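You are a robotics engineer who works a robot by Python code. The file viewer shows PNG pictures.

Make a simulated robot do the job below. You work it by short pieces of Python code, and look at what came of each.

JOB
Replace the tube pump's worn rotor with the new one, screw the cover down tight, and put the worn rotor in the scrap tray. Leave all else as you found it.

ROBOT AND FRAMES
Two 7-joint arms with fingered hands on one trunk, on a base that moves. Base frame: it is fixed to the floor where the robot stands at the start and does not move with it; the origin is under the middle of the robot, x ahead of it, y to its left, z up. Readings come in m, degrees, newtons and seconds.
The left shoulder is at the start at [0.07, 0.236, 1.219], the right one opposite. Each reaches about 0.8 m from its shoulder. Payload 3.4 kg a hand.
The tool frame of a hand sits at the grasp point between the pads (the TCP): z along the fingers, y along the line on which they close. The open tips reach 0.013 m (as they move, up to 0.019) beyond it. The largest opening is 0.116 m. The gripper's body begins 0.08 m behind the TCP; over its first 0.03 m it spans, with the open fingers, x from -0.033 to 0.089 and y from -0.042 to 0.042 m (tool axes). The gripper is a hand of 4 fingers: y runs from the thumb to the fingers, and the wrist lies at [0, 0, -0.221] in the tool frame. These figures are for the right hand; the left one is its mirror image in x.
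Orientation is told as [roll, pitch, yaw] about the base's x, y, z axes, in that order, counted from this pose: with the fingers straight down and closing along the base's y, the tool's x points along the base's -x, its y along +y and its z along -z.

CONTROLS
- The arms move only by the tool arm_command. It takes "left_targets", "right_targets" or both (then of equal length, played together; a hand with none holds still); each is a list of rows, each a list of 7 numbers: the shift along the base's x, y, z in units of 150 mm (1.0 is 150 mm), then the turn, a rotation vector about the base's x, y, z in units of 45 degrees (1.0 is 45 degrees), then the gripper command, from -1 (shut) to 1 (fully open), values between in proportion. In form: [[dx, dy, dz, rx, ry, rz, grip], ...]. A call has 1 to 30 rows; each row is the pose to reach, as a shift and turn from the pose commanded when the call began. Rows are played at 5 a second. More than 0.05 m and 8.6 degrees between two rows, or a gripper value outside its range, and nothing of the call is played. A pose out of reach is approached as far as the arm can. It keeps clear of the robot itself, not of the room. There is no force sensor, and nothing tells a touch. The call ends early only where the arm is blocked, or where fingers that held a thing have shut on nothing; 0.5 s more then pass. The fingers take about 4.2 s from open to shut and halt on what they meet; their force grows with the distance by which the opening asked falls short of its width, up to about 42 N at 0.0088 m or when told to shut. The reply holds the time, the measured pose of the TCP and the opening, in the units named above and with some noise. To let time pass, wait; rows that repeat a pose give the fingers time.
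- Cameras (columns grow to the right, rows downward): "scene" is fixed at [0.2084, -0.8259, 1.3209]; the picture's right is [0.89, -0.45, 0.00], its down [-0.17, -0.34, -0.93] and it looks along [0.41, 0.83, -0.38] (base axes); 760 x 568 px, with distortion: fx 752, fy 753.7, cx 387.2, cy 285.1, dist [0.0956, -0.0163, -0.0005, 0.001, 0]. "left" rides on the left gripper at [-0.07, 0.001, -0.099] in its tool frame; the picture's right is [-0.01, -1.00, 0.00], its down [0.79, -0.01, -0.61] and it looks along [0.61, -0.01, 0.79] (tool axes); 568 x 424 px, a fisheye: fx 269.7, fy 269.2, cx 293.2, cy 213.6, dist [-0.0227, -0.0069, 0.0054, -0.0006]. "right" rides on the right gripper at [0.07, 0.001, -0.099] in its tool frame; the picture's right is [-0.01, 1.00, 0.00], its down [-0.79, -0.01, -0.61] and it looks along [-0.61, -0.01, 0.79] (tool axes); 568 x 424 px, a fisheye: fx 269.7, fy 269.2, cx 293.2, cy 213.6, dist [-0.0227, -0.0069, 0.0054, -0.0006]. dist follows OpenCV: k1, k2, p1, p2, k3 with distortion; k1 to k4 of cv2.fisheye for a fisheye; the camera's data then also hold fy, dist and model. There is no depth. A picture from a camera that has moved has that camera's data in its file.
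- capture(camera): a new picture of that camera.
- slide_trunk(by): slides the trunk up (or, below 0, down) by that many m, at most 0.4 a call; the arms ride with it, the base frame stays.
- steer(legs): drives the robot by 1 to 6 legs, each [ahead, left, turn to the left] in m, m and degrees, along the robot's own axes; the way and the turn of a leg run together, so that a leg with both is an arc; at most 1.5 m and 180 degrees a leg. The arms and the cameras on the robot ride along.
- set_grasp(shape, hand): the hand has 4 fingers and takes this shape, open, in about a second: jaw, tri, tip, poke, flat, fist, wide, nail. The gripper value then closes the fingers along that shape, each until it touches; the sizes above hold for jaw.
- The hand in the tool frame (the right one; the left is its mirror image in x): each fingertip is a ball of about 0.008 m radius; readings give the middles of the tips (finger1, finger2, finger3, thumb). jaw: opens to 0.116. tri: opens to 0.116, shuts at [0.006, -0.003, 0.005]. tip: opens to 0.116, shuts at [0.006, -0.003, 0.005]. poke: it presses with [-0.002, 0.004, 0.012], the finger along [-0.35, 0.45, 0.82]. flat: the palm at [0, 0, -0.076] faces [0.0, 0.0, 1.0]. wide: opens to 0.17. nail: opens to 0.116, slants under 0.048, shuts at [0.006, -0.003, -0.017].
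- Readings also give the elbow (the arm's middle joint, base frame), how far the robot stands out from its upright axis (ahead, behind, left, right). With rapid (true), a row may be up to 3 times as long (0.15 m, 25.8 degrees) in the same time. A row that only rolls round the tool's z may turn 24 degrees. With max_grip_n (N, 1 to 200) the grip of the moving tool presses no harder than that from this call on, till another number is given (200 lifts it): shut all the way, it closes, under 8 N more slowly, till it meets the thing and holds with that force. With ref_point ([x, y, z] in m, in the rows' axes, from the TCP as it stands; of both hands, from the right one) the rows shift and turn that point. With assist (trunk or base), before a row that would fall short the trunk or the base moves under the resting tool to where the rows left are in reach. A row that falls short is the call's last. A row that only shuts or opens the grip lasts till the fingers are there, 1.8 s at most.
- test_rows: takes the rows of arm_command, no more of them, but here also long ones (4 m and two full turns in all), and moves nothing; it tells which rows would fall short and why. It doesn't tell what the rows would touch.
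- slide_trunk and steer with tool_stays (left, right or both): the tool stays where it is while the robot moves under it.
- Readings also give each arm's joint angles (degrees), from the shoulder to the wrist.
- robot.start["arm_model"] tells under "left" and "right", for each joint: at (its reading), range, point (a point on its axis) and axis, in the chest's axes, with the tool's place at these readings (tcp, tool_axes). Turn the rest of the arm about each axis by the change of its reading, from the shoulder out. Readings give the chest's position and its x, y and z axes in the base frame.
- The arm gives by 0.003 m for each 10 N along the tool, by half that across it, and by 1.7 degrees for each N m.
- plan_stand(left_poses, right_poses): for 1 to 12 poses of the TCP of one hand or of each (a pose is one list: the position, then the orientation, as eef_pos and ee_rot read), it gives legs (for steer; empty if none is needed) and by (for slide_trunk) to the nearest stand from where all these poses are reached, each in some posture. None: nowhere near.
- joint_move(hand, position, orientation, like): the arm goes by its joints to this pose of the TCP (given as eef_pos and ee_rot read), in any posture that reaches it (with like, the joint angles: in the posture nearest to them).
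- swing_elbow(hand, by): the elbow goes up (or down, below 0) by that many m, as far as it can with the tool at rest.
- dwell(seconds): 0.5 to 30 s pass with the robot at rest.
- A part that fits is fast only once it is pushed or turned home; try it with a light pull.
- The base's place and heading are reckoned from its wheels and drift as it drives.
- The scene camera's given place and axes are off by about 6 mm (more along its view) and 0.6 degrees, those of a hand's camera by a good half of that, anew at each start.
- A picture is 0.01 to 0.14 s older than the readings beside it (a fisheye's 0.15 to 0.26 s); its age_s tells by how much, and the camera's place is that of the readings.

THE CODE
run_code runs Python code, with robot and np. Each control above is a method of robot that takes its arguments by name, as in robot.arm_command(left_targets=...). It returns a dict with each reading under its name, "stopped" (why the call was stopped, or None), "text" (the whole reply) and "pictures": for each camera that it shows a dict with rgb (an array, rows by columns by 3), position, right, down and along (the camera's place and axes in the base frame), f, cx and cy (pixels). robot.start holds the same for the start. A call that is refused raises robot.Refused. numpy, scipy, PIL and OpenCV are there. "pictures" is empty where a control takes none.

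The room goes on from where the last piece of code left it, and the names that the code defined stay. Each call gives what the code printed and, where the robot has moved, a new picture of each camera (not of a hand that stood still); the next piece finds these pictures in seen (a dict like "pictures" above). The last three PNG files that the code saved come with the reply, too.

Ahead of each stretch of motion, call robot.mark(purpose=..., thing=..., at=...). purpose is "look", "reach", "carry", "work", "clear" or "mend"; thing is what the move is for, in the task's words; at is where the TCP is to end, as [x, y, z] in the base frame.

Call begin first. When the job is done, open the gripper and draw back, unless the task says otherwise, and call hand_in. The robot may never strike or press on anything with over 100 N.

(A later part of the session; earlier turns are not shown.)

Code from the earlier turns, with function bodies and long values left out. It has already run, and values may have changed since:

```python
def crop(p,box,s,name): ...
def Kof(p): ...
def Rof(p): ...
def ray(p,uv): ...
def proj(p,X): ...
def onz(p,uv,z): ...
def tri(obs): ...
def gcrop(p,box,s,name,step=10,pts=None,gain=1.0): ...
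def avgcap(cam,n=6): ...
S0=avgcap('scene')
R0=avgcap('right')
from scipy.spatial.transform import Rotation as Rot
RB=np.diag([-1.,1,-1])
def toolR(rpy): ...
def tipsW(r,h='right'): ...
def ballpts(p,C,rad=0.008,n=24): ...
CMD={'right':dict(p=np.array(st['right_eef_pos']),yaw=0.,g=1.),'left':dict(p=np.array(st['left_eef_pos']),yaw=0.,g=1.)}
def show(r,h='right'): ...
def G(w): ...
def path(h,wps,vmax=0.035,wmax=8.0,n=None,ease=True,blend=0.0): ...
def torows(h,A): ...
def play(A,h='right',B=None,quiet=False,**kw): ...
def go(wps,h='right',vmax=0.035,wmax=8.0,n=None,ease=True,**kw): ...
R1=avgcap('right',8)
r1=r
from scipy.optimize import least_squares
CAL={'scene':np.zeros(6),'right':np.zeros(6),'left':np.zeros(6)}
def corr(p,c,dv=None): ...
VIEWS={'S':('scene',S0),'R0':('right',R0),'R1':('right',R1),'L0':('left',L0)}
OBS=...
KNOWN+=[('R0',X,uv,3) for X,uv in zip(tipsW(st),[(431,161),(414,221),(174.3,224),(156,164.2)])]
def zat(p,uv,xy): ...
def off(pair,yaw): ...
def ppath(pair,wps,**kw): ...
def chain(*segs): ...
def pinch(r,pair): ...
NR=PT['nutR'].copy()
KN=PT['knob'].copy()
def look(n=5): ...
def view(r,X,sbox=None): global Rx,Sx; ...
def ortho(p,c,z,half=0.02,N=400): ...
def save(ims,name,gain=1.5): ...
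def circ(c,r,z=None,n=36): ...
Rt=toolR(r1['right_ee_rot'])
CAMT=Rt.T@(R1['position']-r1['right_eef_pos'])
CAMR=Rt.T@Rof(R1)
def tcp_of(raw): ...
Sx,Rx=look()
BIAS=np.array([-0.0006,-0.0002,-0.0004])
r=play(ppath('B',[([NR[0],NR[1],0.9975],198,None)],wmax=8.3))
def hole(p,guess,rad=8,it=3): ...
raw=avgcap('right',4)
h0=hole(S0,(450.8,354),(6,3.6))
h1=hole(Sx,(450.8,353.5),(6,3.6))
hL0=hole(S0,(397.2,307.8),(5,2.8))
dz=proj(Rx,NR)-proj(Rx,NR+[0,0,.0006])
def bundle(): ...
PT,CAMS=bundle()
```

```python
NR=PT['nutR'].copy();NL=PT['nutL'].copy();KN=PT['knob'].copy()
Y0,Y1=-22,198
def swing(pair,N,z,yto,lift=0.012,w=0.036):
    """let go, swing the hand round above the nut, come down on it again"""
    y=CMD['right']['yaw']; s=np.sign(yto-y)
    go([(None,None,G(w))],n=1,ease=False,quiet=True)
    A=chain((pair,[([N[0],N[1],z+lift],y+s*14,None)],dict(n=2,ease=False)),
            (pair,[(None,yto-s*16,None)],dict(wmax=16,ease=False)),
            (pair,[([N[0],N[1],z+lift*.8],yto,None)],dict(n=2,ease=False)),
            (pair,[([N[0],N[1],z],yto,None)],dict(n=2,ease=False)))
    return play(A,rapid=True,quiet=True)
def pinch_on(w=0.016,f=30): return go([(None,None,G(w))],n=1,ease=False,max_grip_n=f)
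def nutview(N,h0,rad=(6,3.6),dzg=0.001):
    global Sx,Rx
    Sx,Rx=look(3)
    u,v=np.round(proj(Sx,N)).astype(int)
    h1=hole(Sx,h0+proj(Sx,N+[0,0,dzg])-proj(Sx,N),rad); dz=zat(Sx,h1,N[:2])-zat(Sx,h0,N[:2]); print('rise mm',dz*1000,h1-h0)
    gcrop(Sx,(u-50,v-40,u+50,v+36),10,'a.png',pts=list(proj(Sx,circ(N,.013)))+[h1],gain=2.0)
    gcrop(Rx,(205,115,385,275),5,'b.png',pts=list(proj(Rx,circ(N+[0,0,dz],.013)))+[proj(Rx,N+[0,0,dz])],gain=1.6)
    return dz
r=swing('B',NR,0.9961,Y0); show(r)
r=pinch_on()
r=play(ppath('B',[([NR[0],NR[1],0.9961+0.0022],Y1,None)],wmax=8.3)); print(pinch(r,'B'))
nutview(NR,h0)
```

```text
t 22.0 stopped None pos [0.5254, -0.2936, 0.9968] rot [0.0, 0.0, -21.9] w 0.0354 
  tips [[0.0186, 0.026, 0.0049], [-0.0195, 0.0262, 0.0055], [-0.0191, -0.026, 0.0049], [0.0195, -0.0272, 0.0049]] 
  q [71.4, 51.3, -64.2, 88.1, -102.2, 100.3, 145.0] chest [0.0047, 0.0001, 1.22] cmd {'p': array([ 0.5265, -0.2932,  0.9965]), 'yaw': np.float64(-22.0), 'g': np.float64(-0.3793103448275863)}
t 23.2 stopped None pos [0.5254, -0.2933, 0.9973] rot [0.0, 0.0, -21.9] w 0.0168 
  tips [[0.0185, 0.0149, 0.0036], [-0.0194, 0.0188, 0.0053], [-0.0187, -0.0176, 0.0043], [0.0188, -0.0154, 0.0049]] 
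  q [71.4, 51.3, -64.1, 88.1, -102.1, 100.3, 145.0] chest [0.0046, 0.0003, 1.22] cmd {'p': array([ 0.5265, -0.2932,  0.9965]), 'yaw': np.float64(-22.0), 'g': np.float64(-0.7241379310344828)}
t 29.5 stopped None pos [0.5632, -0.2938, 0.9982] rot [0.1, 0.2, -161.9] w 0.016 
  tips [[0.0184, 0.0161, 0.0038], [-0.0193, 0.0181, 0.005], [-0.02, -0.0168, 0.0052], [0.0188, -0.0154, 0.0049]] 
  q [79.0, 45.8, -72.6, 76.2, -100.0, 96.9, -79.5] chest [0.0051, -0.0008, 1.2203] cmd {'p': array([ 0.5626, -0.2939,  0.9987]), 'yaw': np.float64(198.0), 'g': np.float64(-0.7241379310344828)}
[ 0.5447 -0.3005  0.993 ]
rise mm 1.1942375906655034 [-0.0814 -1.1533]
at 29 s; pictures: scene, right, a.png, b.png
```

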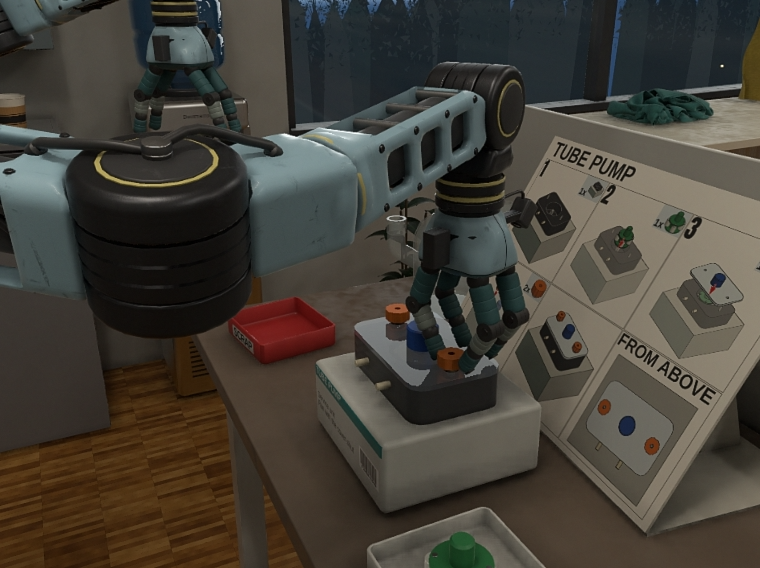

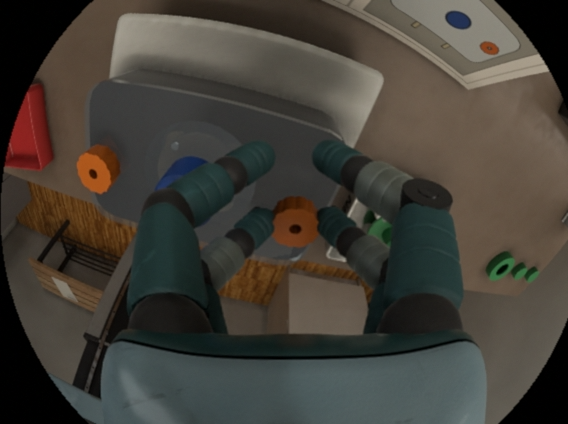

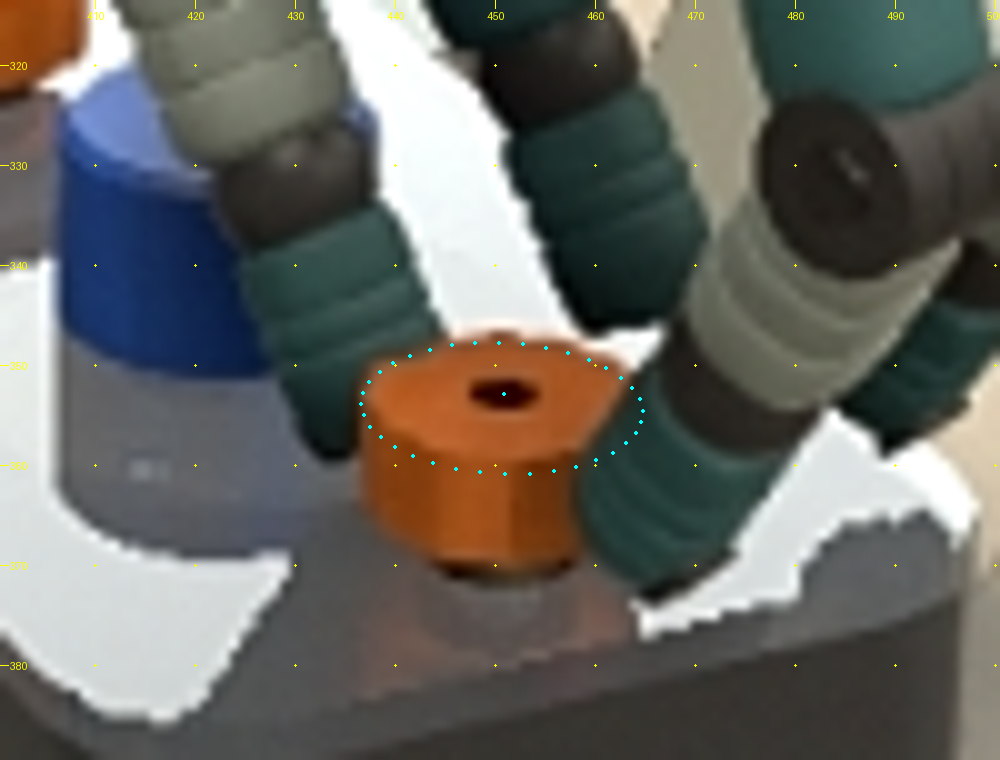

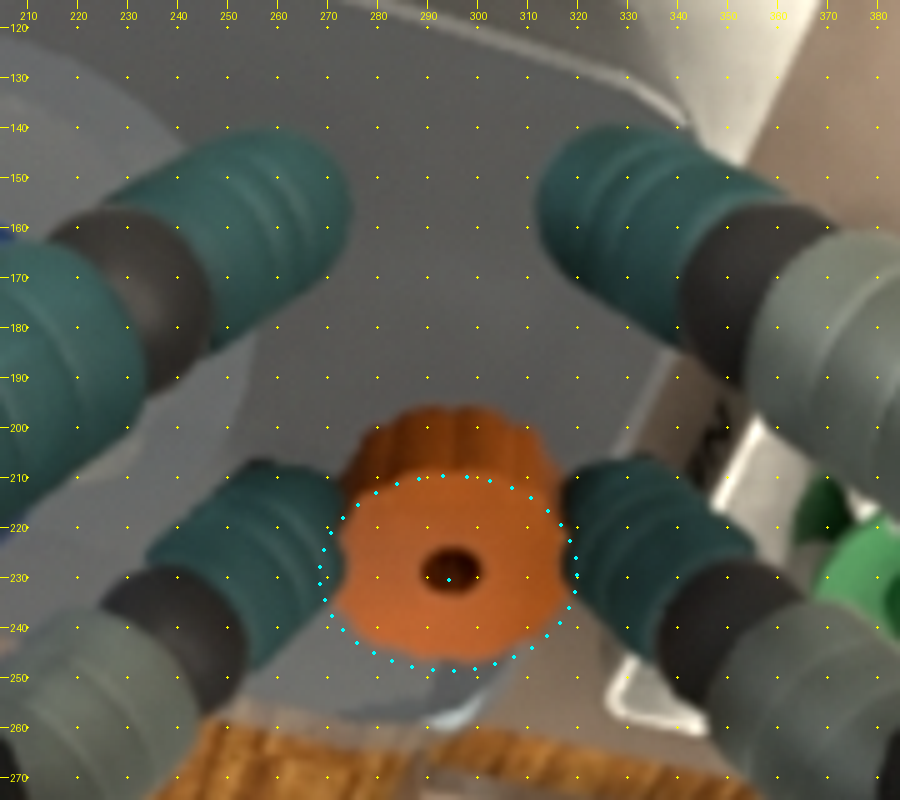

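```python
LOGR=[0.00058,0.00119]
def unscrew(pair,N,h,log,maxn=4,rad=(6,3.6)):
    for i in range(maxn):
        d=log[-1]; z=N[2]+d
        swing(pair,N,z,Y0); pinch_on()
        r=play(ppath(pair,[([N[0],N[1],z+0.0024],Y1,None)],wmax=8.3))
        d2=nutview(N,h,rad,dzg=d+0.001); log.append(d2)
        if not 0.0004<d2-d<0.0009: break
    return r
r=unscrew('B',NR,h0,LOGR,3); print(LOGR)
```

```text
t 36.2 stopped None pos [0.5244, -0.2922, 0.9972] rot [-0.2, 0.2, -22.0] w 0.0148 
  tips [[0.0188, 0.0116, 0.0034], [-0.0195, 0.0193, 0.005], [-0.019, -0.0189, 0.0046], [0.0191, -0.014, 0.0049]] 
  q [73.5, 51.4, -66.6, 87.7, -100.9, 99.9, 145.3] chest [0.0044, 0.0008, 1.2176] cmd {'p': array([ 0.5265, -0.2932,  0.9972]), 'yaw': np.float64(-22.0), 'g': np.float64(-0.7241379310344828)}
t 42.6 stopped None pos [0.5626, -0.2931, 0.9997] rot [0.1, 0.0, -161.6] w 0.0155 
  tips [[0.0194, 0.0158, 0.0054], [-0.0184, 0.0179, 0.0046], [-0.0193, -0.0171, 0.0059], [0.0192, -0.0161, 0.0052]] 
  q [80.0, 45.8, -73.6, 75.7, -99.2, 96.9, -79.9] chest [0.004, 0.0006, 1.2179] cmd {'p': array([ 0.5626, -0.2939,  0.9996]), 'yaw': np.float64(198.0), 'g': np.float64(-0.7241379310344828)}
rise mm 1.9126319389972668 [ 0.0386 -1.8407]
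t 49.5 stopped None pos [0.5251, -0.2917, 0.9984] rot [0.2, 0.0, -22.0] w 0.0169 
  tips [[0.0187, 0.0161, 0.005], [-0.0193, 0.0181, 0.0052], [-0.0185, -0.0185, 0.0062], [0.0188, -0.0161, 0.0048]] 
  q [72.3, 51.4, -65.0, 88.0, -101.4, 100.2, 145.2] chest [0.0024, 0.0013, 1.2196] cmd {'p': array([ 0.5265, -0.2932,  0.9979]), 'yaw': np.float64(-22.0), 'g': np.float64(-0.7241379310344828)}
t 55.8 stopped None pos [0.5634, -0.2947, 1.0004] rot [0.1, 0.4, -161.8] w 0.017 
  tips [[0.0187, 0.0161, 0.005], [-0.0185, 0.0181, 0.0056], [-0.0186, -0.0169, 0.0044], [0.0188, -0.0161, 0.0048]] 
  q [80.4, 46.1, -74.2, 76.4, -98.9, 96.4, -79.5] chest [0.0048, -0.001, 1.2197] cmd {'p': array([ 0.5626, -0.2939,  1.0003]), 'yaw': np.float64(198.0), 'g': np.float64(-0.7241379310344828)}
rise mm 2.4256584238242507 [-0.0703 -2.3399]
t 62.5 stopped None pos [0.5251, -0.2918, 1.0] rot [0.1, 0.1, -22.0] w 0.0154 
  tips [[0.019, 0.0154, 0.004], [-0.0193, 0.0194, 0.006], [-0.0181, -0.0194, 0.0059], [0.0187, -0.0149, 0.0052]] 
  q [73.3, 51.5, -66.3, 87.8, -100.8, 99.8, 145.2] chest [0.0044, -0.001, 1.2181] cmd {'p': array([ 0.5265, -0.2932,  0.9984]), 'yaw': np.float64(-22.0), 'g': np.float64(-0.7241379310344828)}
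t 68.9 stopped None pos [0.5628, -0.2942, 1.0013] rot [0.2, 0.1, -161.7] w 0.0155 
  tips [[0.0187, 0.0164, 0.0034], [-0.0191, 0.0184, 0.0051], [-0.0186, -0.0176, 0.0053], [0.0185, -0.0162, 0.0051]] 
  q [80.0, 45.7, -73.6, 75.9, -99.4, 96.9, -79.7] chest [0.0049, -0.0007, 1.2191] cmd {'p': array([ 0.5626, -0.2939,  1.0008]), 'yaw': np.float64(198.0), 'g': np.float64(-0.7241379310344828)}
rise mm 3.200531241648541 [ 0.0158 -3.0842]
[0.00058, 0.00119, np.float64(0.0019126319389972668), np.float64(0.0024256584238242507), np.float64(0.003200531241648541)]
at 69 s; pictures: scene, a.png, b.png
```

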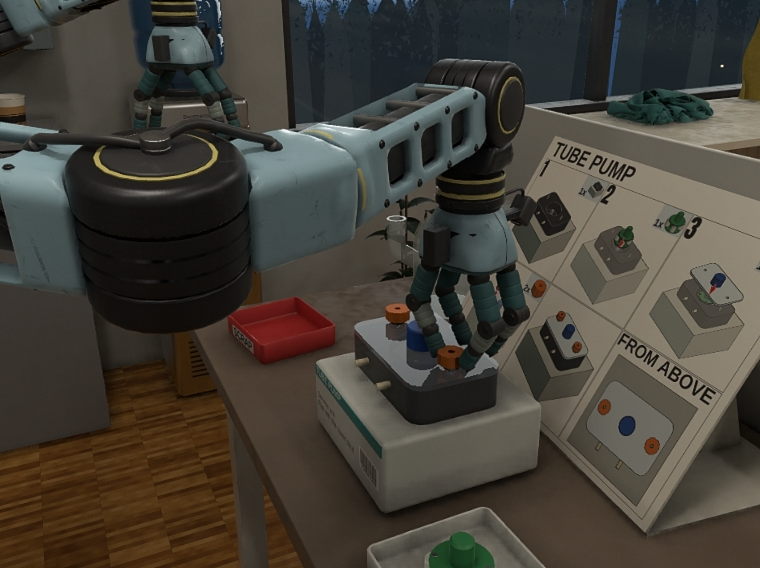

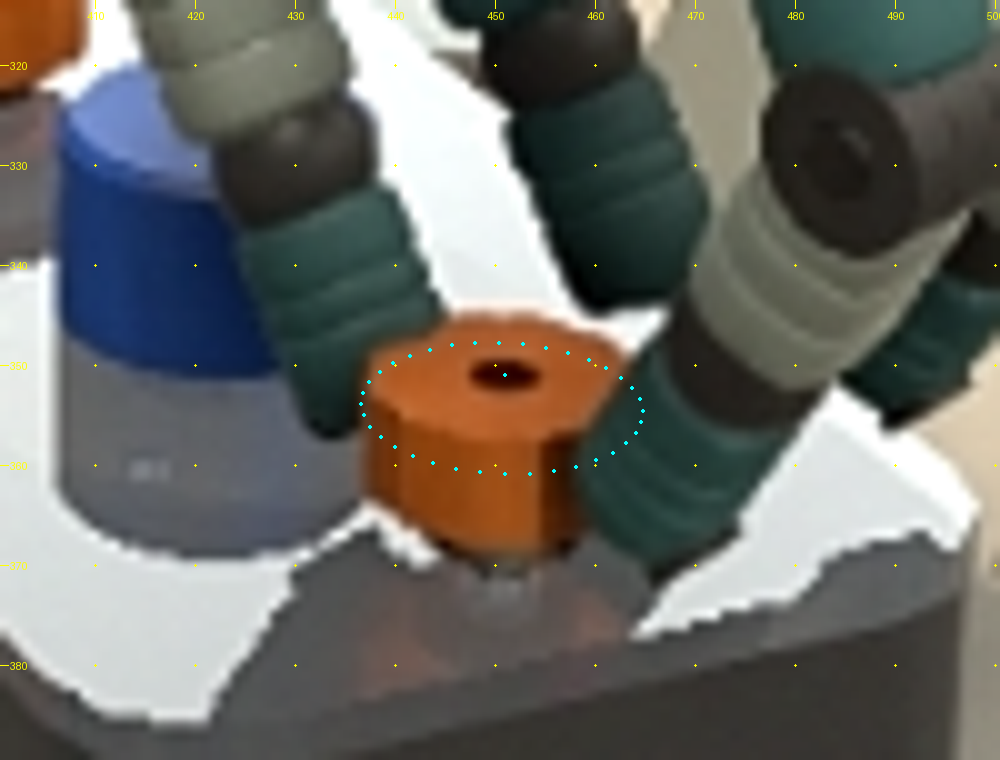

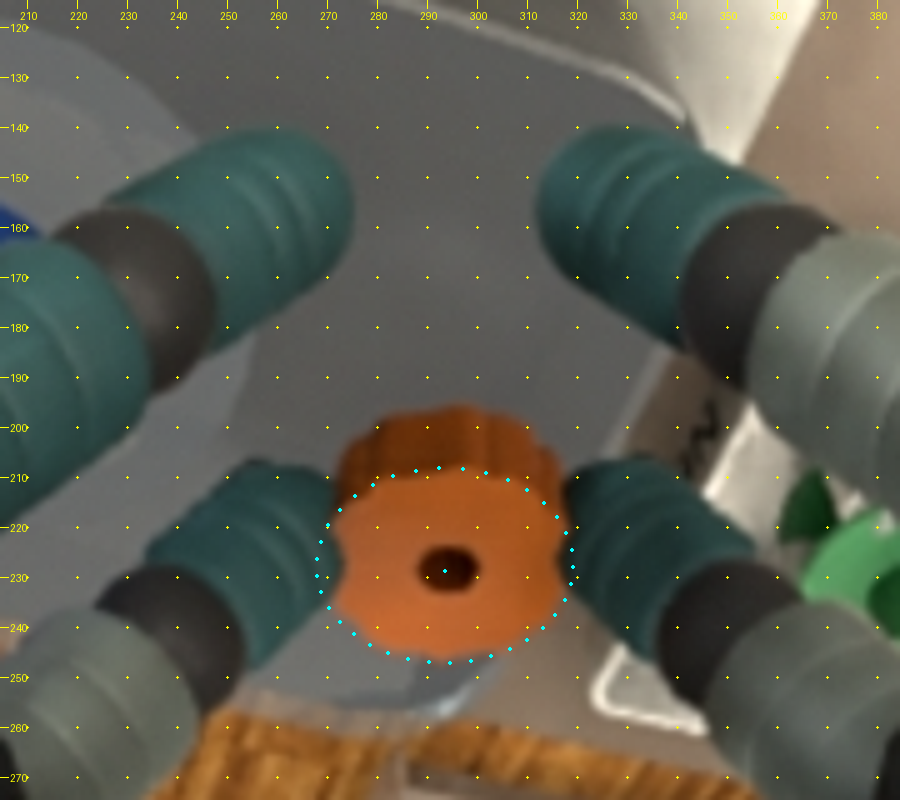

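```python
def pinch_on(w=0.016,f=30): return go([(None,None,G(w))],n=1,ease=False,max_grip_n=f,quiet=True)
def unscrew(pair,N,h,log,maxn=4,rad=(6,3.6)):
    for i in range(maxn):
        d=len(log)*0.000611; z=N[2]+d
        swing(pair,N,z,Y0); pinch_on()
        r=play(ppath(pair,[([N[0],N[1],z+0.0026],Y1,None)],wmax=8.3))
        d2=nutview(N,h,rad,dzg=d+0.001); log.append(float(d2))
        if abs(d2-d-0.000611)>0.00035: break
    return r
r=unscrew('B',NR,h0,LOGR,3); print(LOGR)
```

```text
t 82.2 stopped None pos [0.5631, -0.2934, 1.0015] rot [0.0, 0.1, -161.9] w 0.0212 
  tips [[0.0188, 0.0049, -0.0025], [-0.0196, 0.0176, 0.0045], [-0.0189, -0.0171, 0.0037], [0.0185, -0.01, 0.0002]] 
  q [80.4, 45.9, -73.9, 75.9, -98.9, 96.8, -79.7] chest [0.0046, -0.0003, 1.2194] cmd {'p': array([ 0.5626, -0.2939,  1.0017]), 'yaw': np.float64(198.0), 'g': np.float64(-0.7241379310344828)}
rise mm 3.5972081094850505 [ 0.0401 -3.4662]
t 95.2 stopped None pos [0.5618, -0.294, 1.0015] rot [0.1, 0.0, -161.9] w 0.0171 
  tips [[0.0186, 0.0163, 0.0045], [-0.0192, 0.0182, 0.0053], [-0.0192, -0.0162, 0.0049], [0.0197, -0.0164, 0.0039]] 
  q [80.9, 45.8, -74.7, 75.7, -98.5, 96.7, -79.7] chest [0.004, -0.001, 1.2181] cmd {'p': array([ 0.5626, -0.2939,  1.0023]), 'yaw': np.float64(198.0), 'g': np.float64(-0.7241379310344828)}
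rise mm 5.086793315204119 [-0.6172 -4.9327]
[0.00058, 0.00119, np.float64(0.0019126319389972668), np.float64(0.0024256584238242507), np.float64(0.003200531241648541), 0.0035972081094850505, 0.005086793315204119]
at 95 s; pictures: scene, a.png, b.png
```

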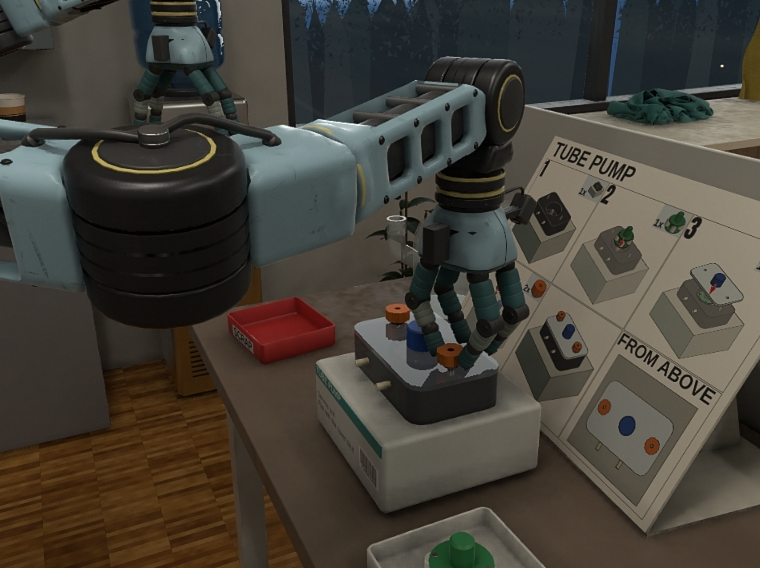

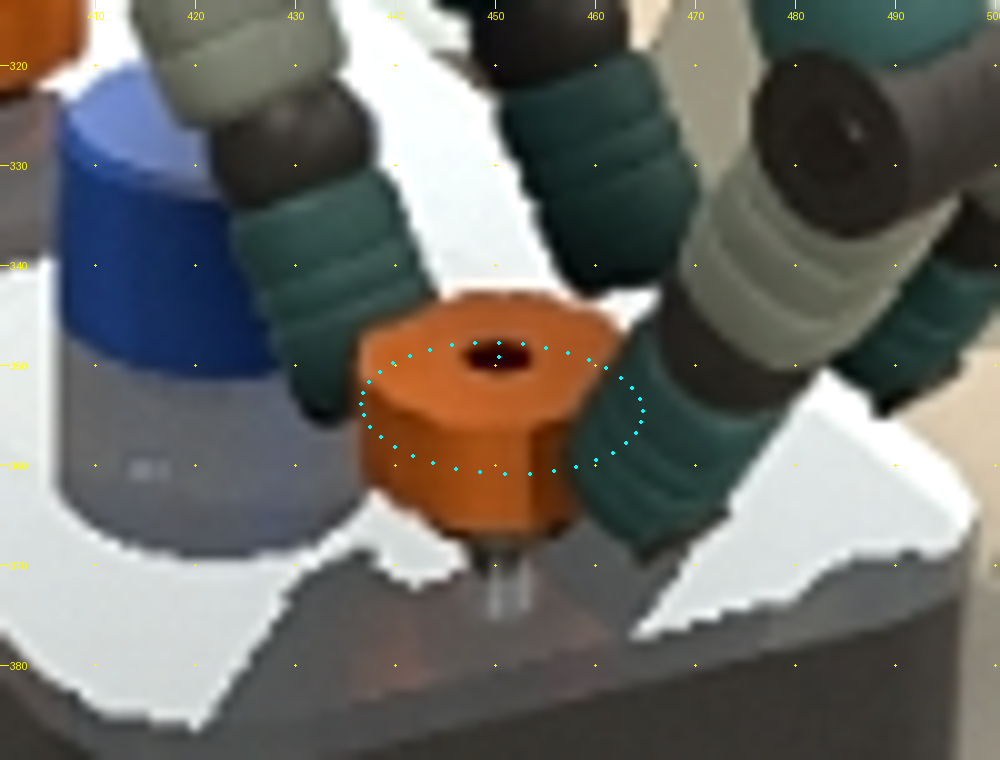

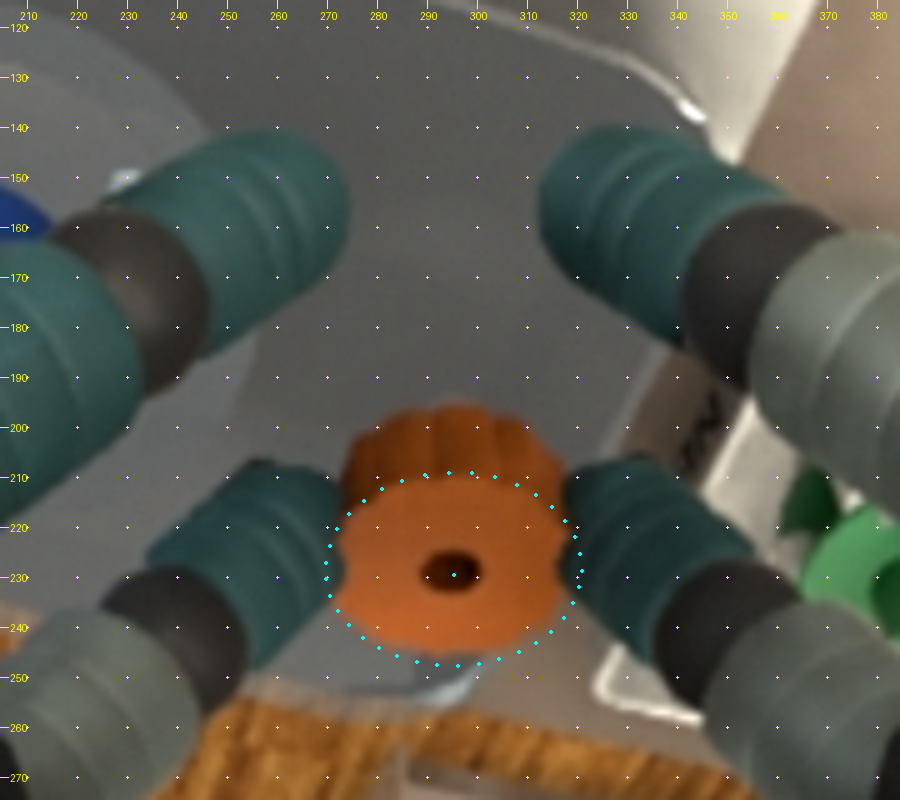

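```python
S=CAMS['S']; L1=corr(avgcap('left',3),CAL['left'])
gcrop(S0,(170,280,400,530),4,'a.png',gain=1.8)
gcrop(L1,(280,40,568,300),4,'b.png',gain=1.4,step=20)
gcrop(Rx,(255,185,335,260),12,'c.png',gain=1.8)
```

```text
at 95 s; pictures: a.png, b.png, c.png
```

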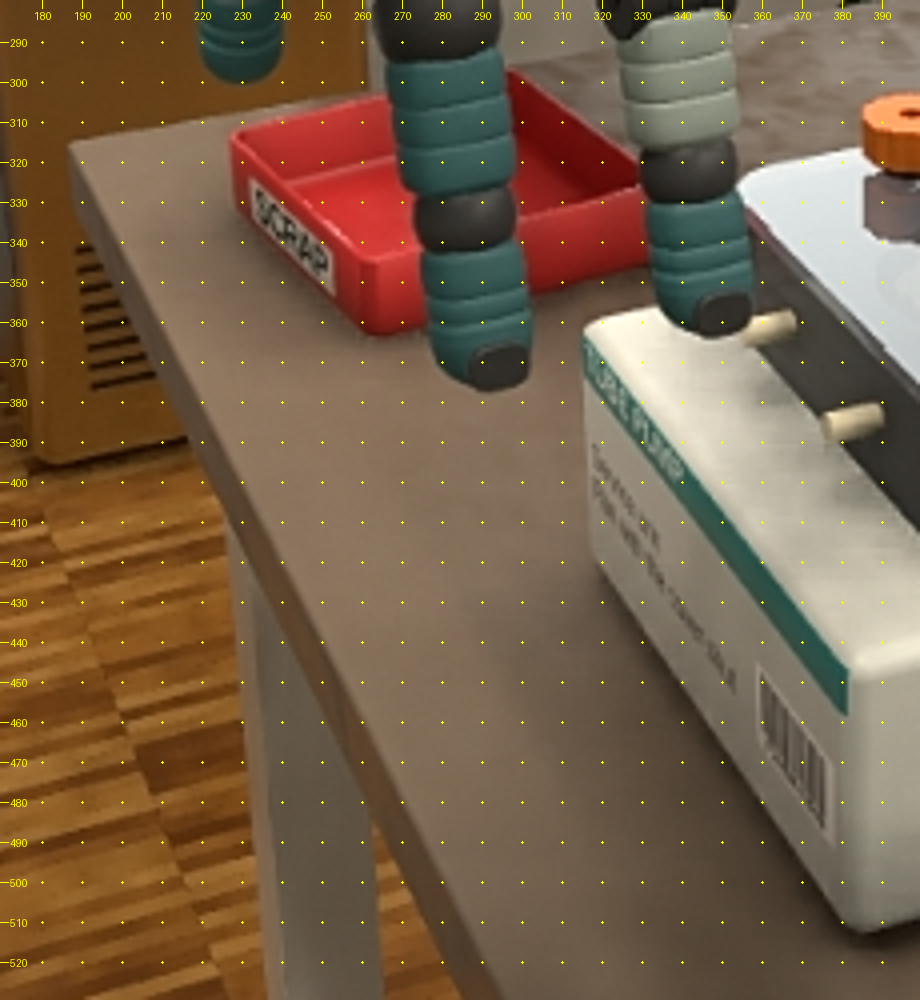

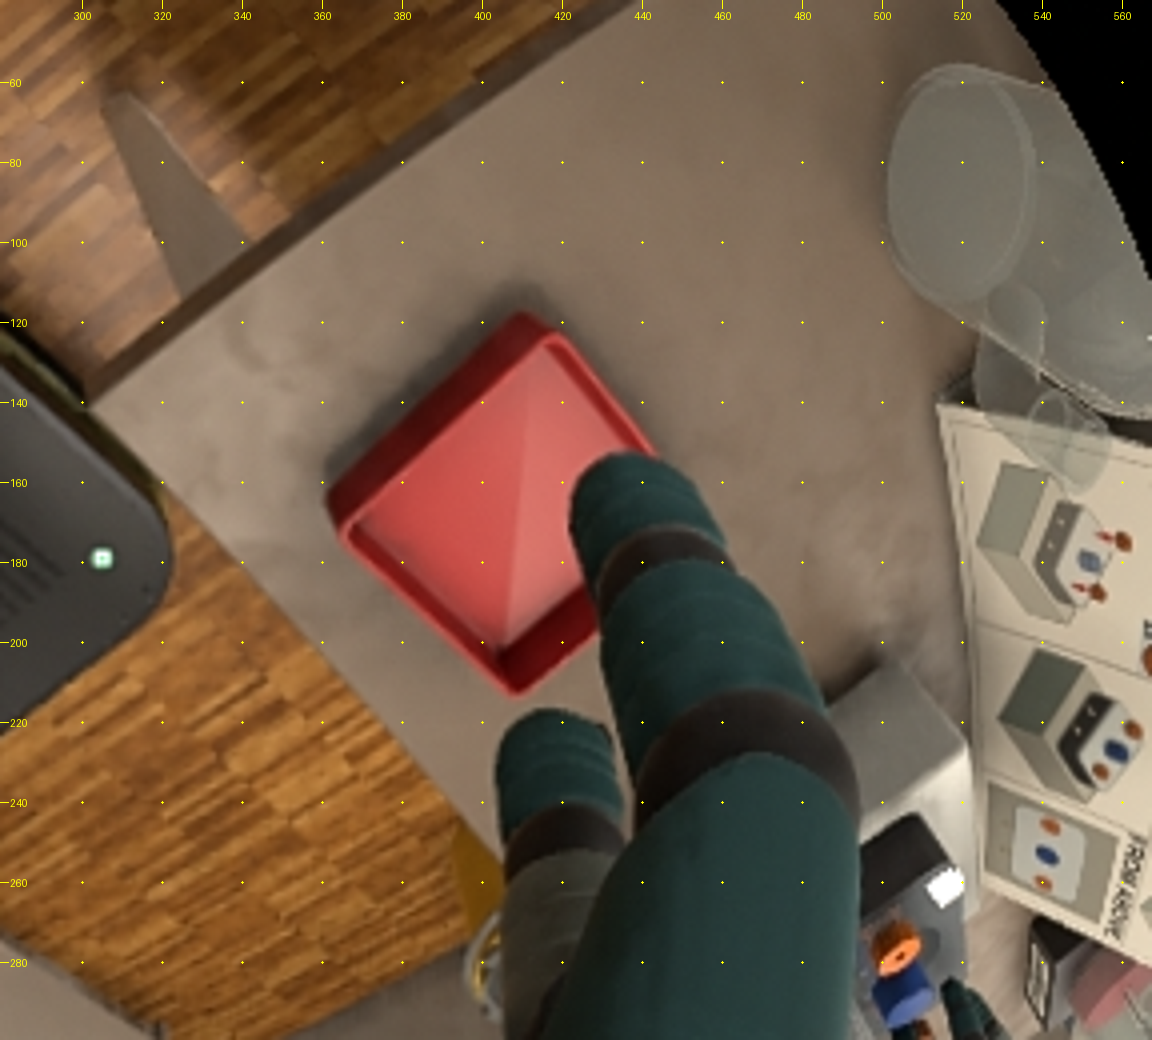

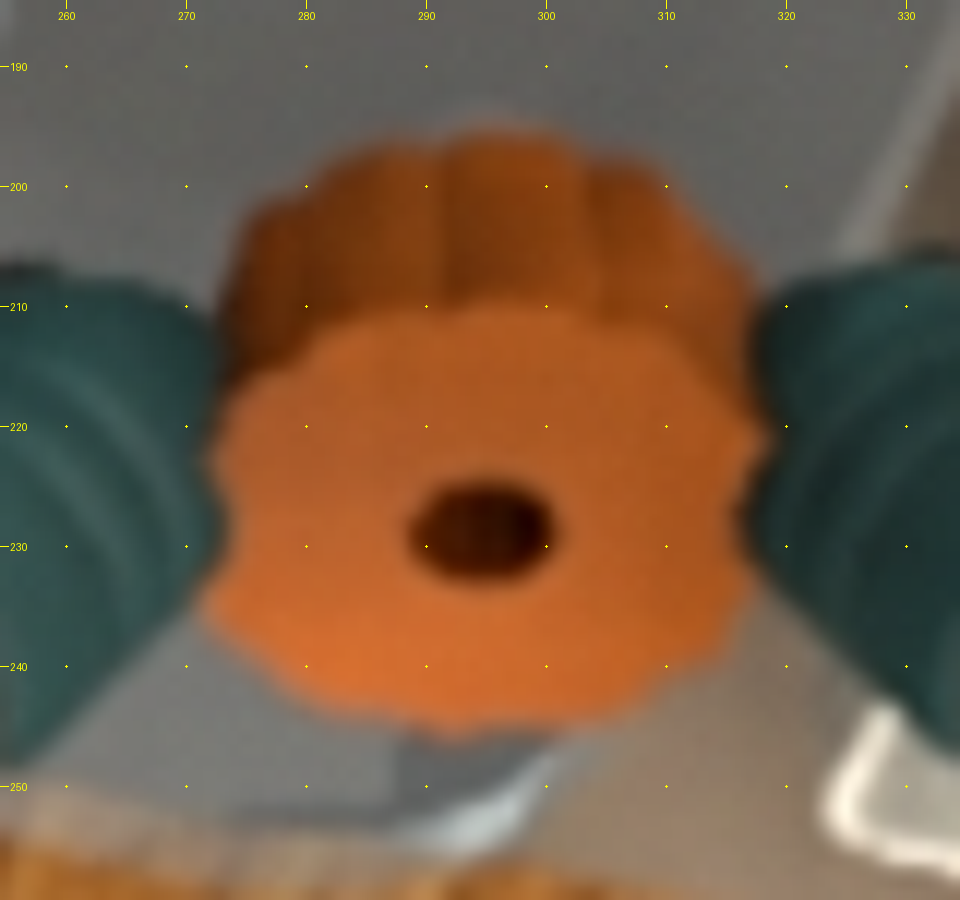

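```python
L0c=CAMS['L0'];R0c=CAMS['R0']
print('table corner',tri([(S,(187,315.5)),(L0c,(147,145.5)),(L1,(302,141.5)),(R0c,(560.5,153))]))
print('scrap top corners',tri([(S,(228,313.5)),(L0c,(188,122)),(L1,(364.5,173.5))]),tri([(S,(262,343.5)),(L0c,(281,109)),(L1,(408.5,213))]),tri([(S,(296,297.5)),(L0c,(172,41)),(L1,(417.5,123))]))
bc=tri([(S,(384,444)),(R0c,(329,188)),(L0c,(527,143)),(CAMS['R1'],(213,65))]);print(bc, zat(S,(385,512.5),bc[0][:2]))
print('board corner',tri([(S,(647,534)),(R0c,(252,257)),(CAMS['R1'],(246,229))]))
print('flask',onz(L1,[(502,88),(520,58),(520,114),(537,88)],0.87),'board',onz(L1,(514,141),0.87),'box',onz(L0c,[(405,100)],0.87),onz(S,(319,420),.87))
robot.mark(purpose='carry',thing='near thumb nut, to the table beside the pump',at=list(np.array([0.445,-0.072,0.886])-off('B',180)))
r=play(ppath('B',[([NR[0],NR[1],1.04],None,None)],vmax=0.01))
view(r,NR+[0,0,0.02])
```

```text
table corner (array([0.4033, 0.2091, 0.8583]), [array([-0.7, -1.5]), array([ 3.3, -1.3]), array([-0.3, -1.8]), array([1., 0.])])
scrap top corners (array([0.442 , 0.1228, 0.8895]), [array([-1.2, -2.3]), array([ 3.1, -0.6]), array([-0.6, -1.8])]) (array([0.4538, 0.0085, 0.8896]), [array([-1.1, -0.9]), array([ 1.5, -0.9]), array([-0.3, -0.6])]) (array([0.5472, 0.1335, 0.8881]), [array([-0.1, -1.8]), array([2.8, 0.3]), array([-0.6, -1.6])])
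(array([ 0.4618, -0.3265,  0.938 ]), [array([0.6, 0.9]), array([0.8, 0.5]), array([-0.2,  0.5]), array([-0.4,  0.4])]) 0.8654834652218493
board corner (array([ 0.6574, -0.4489,  0.8611]), [array([-0.8,  0.3]), array([-0. , -0.4]), array([0.2, 1.1])])
flask [[0.7146 0.0756 0.87  ]
 [0.7811 0.0977 0.87  ]
 [0.7335 0.0093 0.87  ]
 [0.7975 0.0279 0.87  ]] board [ 0.6996 -0.0308  0.87  ] box [[ 0.4701 -0.1477  0.87  ]] [ 0.463  -0.1628  0.87  ]
t 97.0 stopped None pos [0.5609, -0.2945, 1.0411] rot [0.1, 0.0, -162.0] w 0.0172 
  tips [[0.0186, 0.0163, 0.0045], [-0.019, 0.0172, 0.005], [-0.0192, -0.0162, 0.0049], [0.0197, -0.0164, 0.0039]] 
  q [84.7, 45.3, -73.3, 75.0, -97.2, 101.3, -79.5] chest [0.0036, -0.0009, 1.2181] cmd {'p': array([ 0.5626, -0.2939,  1.0404]), 'yaw': np.float64(198.0), 'g': np.float64(-0.7241379310344828)}
at 97 s; pictures: scene, right, a.png, b.png
```

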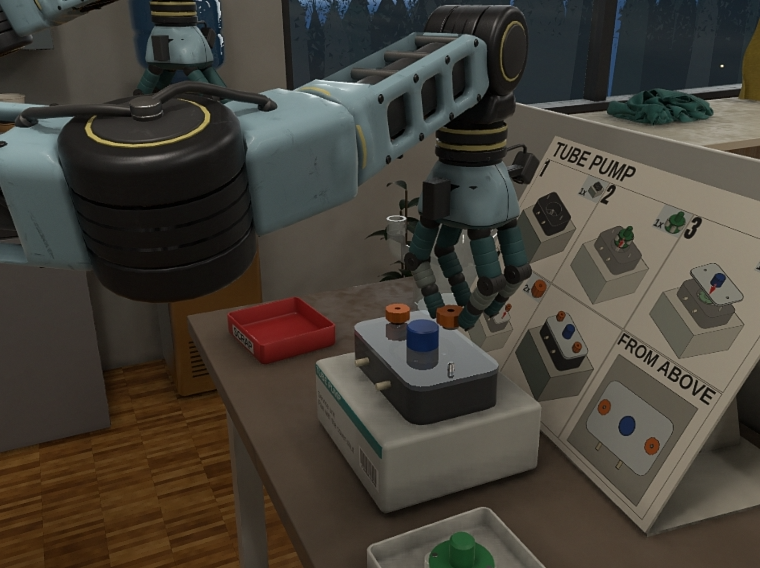

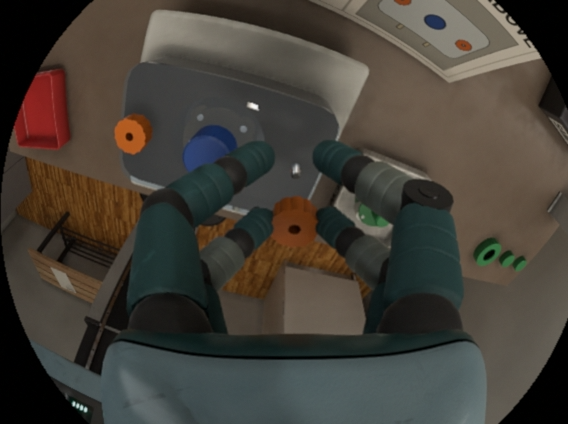

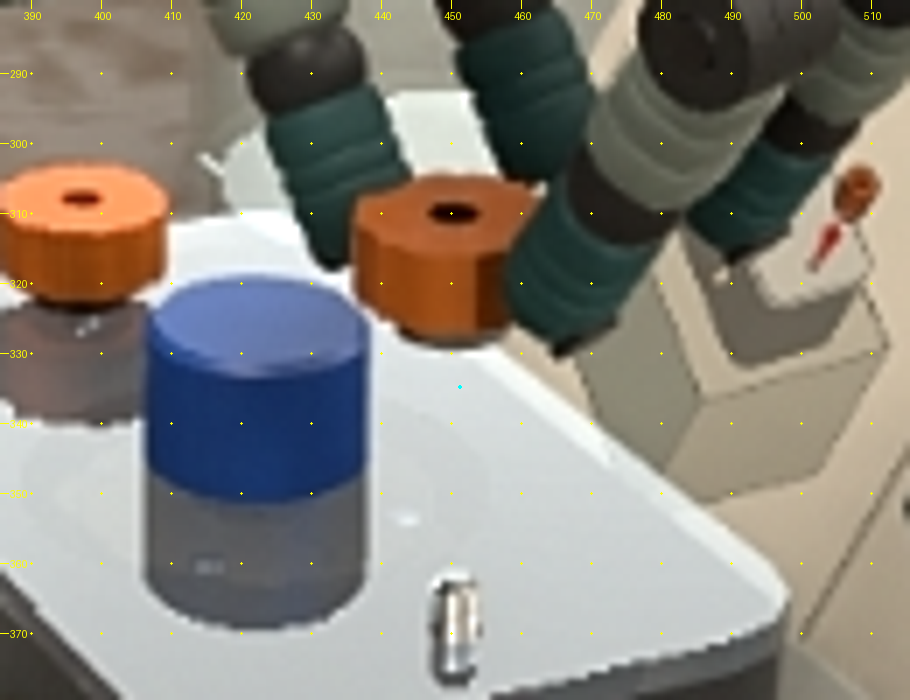

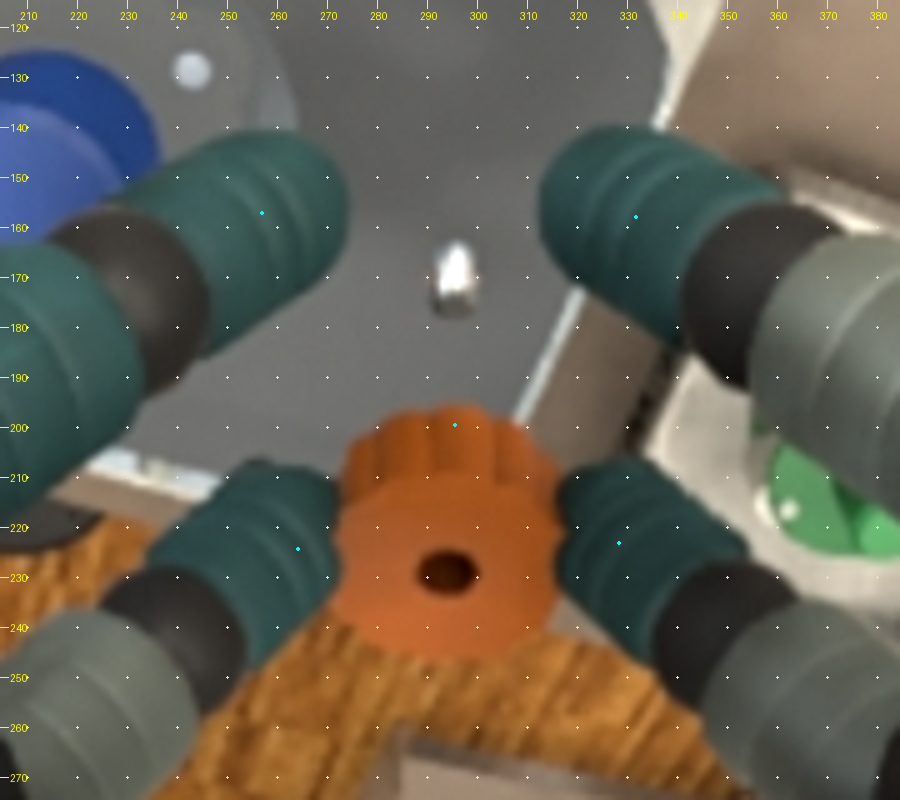

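```python
R4=avgcap('right',4); S4=Sx
from scipy.interpolate import splprep, splev
def arc(pair,pts,yaw=None,g=None,vmax=0.035,rnd=0.03,yawfrac=(0.05,0.8),gfrac=(0.1,0.7),wmax=8.2,slow=0.35):
    """flowing path through corner points (pinch coordinates), corners rounded, turn and grip on the way"""
    c=CMD['right']; P=[c['p']+off(pair,c['yaw'])]+[np.array(p,float)-BIAS for p in pts]
    D=[P[0]]
    for i in range(1,len(P)-1):
        a,b,d=P[i-1],P[i],P[i+1]
        ra=min(rnd,0.5*np.linalg.norm(a-b));rd=min(rnd,0.5*np.linalg.norm(d-b))
        u=b+(a-b)/np.linalg.norm(a-b)*ra; v=b+(d-b)/np.linalg.norm(d-b)*rd
        for t in np.linspace(0,1,12): D.append((1-t)**2*u+2*t*(1-t)*b+t*t*v)
    D.append(P[-1]); D=np.array(D); s=np.r_[0,np.cumsum(np.linalg.norm(np.diff(D,axis=0),axis=1)+1e-9)]
    yaw=c['yaw'] if yaw is None else yaw; g=c['g'] if g is None else g
    N=int(max(np.ceil(s[-1]/vmax*1.5),np.ceil(abs(yaw-c['yaw'])/wmax/(yawfrac[1]-yawfrac[0])),4))
    t=np.arange(1,N+1)/N; e=(1-slow*.4)*(3*t**2-2*t**3)+slow*.4*t
    A=np.zeros((N,5))
    for k in range(3): A[:,k]=np.interp(e*s[-1],s,D[:,k])
    A[:,3]=c['yaw']+(yaw-c['yaw'])*np.clip((t-yawfrac[0])/(yawfrac[1]-yawfrac[0]),0,1)
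    A[:,4]=c['g']+(g-c['g'])*np.clip((t-gfrac[0])/(gfrac[1]-gfrac[0]),0,1)
    for a in A: a[:3]-=off(pair,a[3])
    return A
def test(A):
    idx=np.unique(np.linspace(0,len(A)-1,min(len(A),30)).round().astype(int))
    t=robot.test_rows(right_targets=torows('right',A[idx]))['text']; print(len(A),t.split('\n')[0]); return t.startswith('every row')
PR=np.array([0.448,-0.072]);PL=np.array([0.535,-0.068])
A=arc('B',[[PR[0],PR[1],1.04],[PR[0],PR[1],0.893]],yaw=182,rnd=0.05)
if test(A):
    r=play(A); Sx,Rx=look()
    gcrop(Sx,(220,320,360,460),7,'a.png',gain=1.8); gcrop(Rx,(0,0,568,340),2.5,'b.png',gain=1.4,step=20)
```

```text
17 every row is in reach
t 101.0 stopped None pos [0.4656, -0.0694, 0.8945] rot [0.2, -0.2, -178.1] w 0.0169 
  tips [[0.0186, 0.0163, 0.0045], [-0.019, 0.0172, 0.005], [-0.0192, -0.0162, 0.0049], [0.0197, -0.0164, 0.0039]] 
  q [71.0, 26.9, -84.7, 92.9, -107.1, 87.6, -26.3] chest [0.0045, 0.0021, 1.2196] cmd {'p': array([ 0.4678, -0.0708,  0.8934]), 'yaw': np.float64(182.0), 'g': np.float64(-0.7241379310344828)}
at 101 s; pictures: scene, right, a.png, b.png
```

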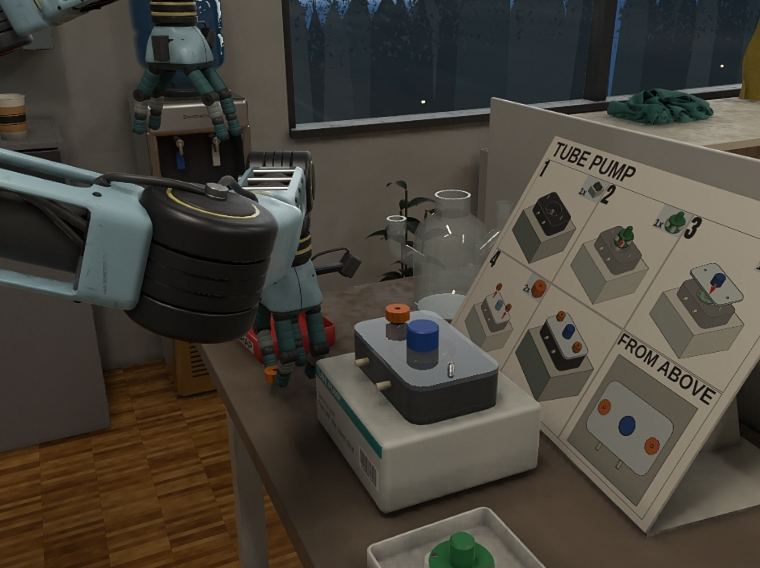

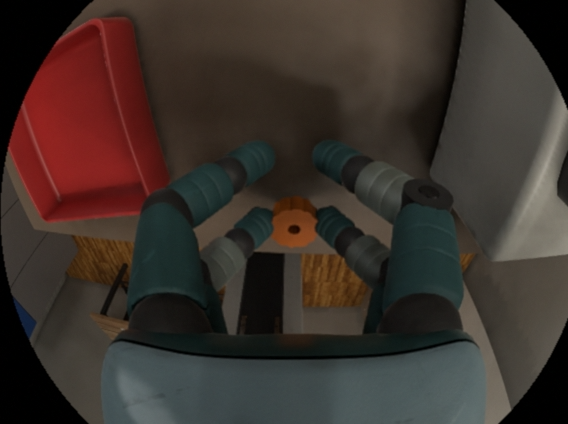

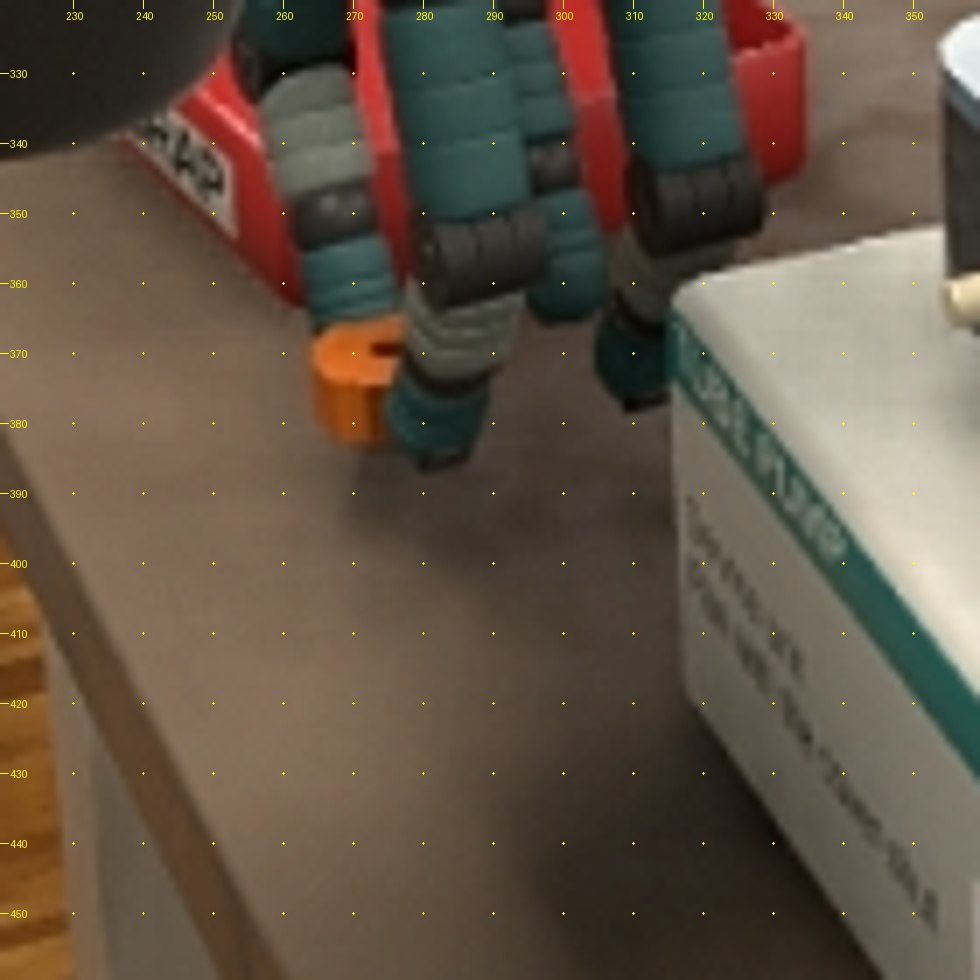

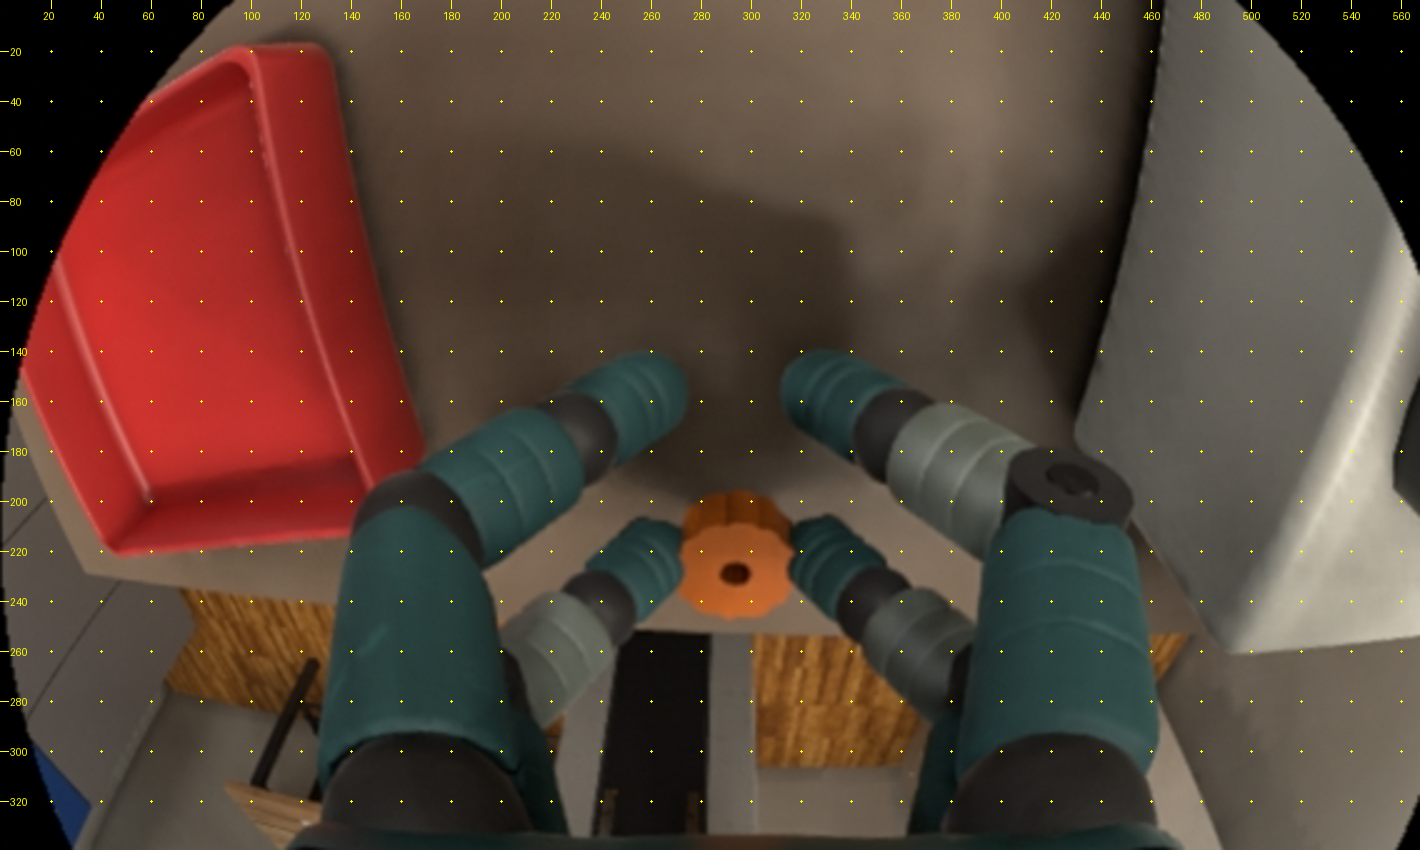

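```python
for z in [0.855,0.86,0.865,0.87]:
    a=onz(S,[(187,315.5),(219.5,381),(260,459),(297,530)],z); b=onz(Rx,[(100,238),(265,251.6),(320,253.4),(470,253)],z)
    c=onz(R0c,[(290,104.5),(400,111)],z); l=onz(L0c,[(200,144),(280,143.8),(400,149.5)],z)
    f=np.polyfit(a[:,1],a[:,0],1); print(z,(b[:,0]-np.polyval(f,b[:,1]))*1000,(l[:,0]-np.polyval(f,l[:,1]))*1000)
print(tri([(S,(187,315.5)),(Rx,(34,228.5))]),tri([(S,(318.5,420)),(Rx,(429,173))]),tri([(S,(333,344)),(Rx,(131,22))]))
```

```text
0.855 [-2.977  -3.1721 -2.9217 -3.1609] [-4.6114 -3.6199  1.3991]
0.86 [3.8377 3.6496 3.8911 3.6603] [-0.8473  0.1298  5.0759]
0.865 [10.6524 10.4712 10.7038 10.4816] [2.9168 3.8794 8.7527]
0.87 [17.4671 17.2929 17.5166 17.3028] [ 6.6809  7.6291 12.4295]
(array([0.4037, 0.2078, 0.8568]), [array([-0.1, -0.3]), array([ 0.3, -0.3])]) (array([ 0.4665, -0.1527,  0.8632]), [array([0.2, 0. ]), array([-0.2,  0.4])]) (array([0.5561, 0.0177, 0.8595]), [array([0.2, 0. ]), array([-0.2,  0.5])])
at 101 s; pictures: none, as the robot has not moved
```

```python
ZT=0.858
Sa=Sx;Ra=Rx
r=play(ppath('B',[([PR[0],PR[1],0.8745],None,None)],vmax=0.006))
Sx,Rx=look()
print(hole(Ra,(293.5,229),10),hole(Rx,(293.5,229),10))
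N=np.r_[PR,ZT+0.0158]
gcrop(Sx,(245,355,325,415),12,'a.png',gain=2,pts=list(proj(Sx,circ(N,.013)))); gcrop(Rx,(255,185,335,260),12,'c.png',gain=1.8,pts=list(proj(Rx,circ(N,.013))))
```

```text
t 102.6 stopped None pos [0.4658, -0.0698, 0.876] rot [0.2, -0.2, -178.1] w 0.0169 
  tips [[0.0186, 0.0163, 0.0045], [-0.019, 0.0172, 0.005], [-0.0192, -0.0162, 0.0049], [0.0197, -0.0164, 0.0039]] 
  q [69.5, 26.3, -85.7, 91.4, -108.4, 85.7, -26.8] chest [0.0042, 0.0021, 1.2196] cmd {'p': array([ 0.4678, -0.0708,  0.8749]), 'yaw': np.float64(182.0), 'g': np.float64(-0.7241379310344828)}
[293.8104 228.909 ] [293.8529 229.1365]
at 103 s; pictures: scene, right, a.png, c.png
```

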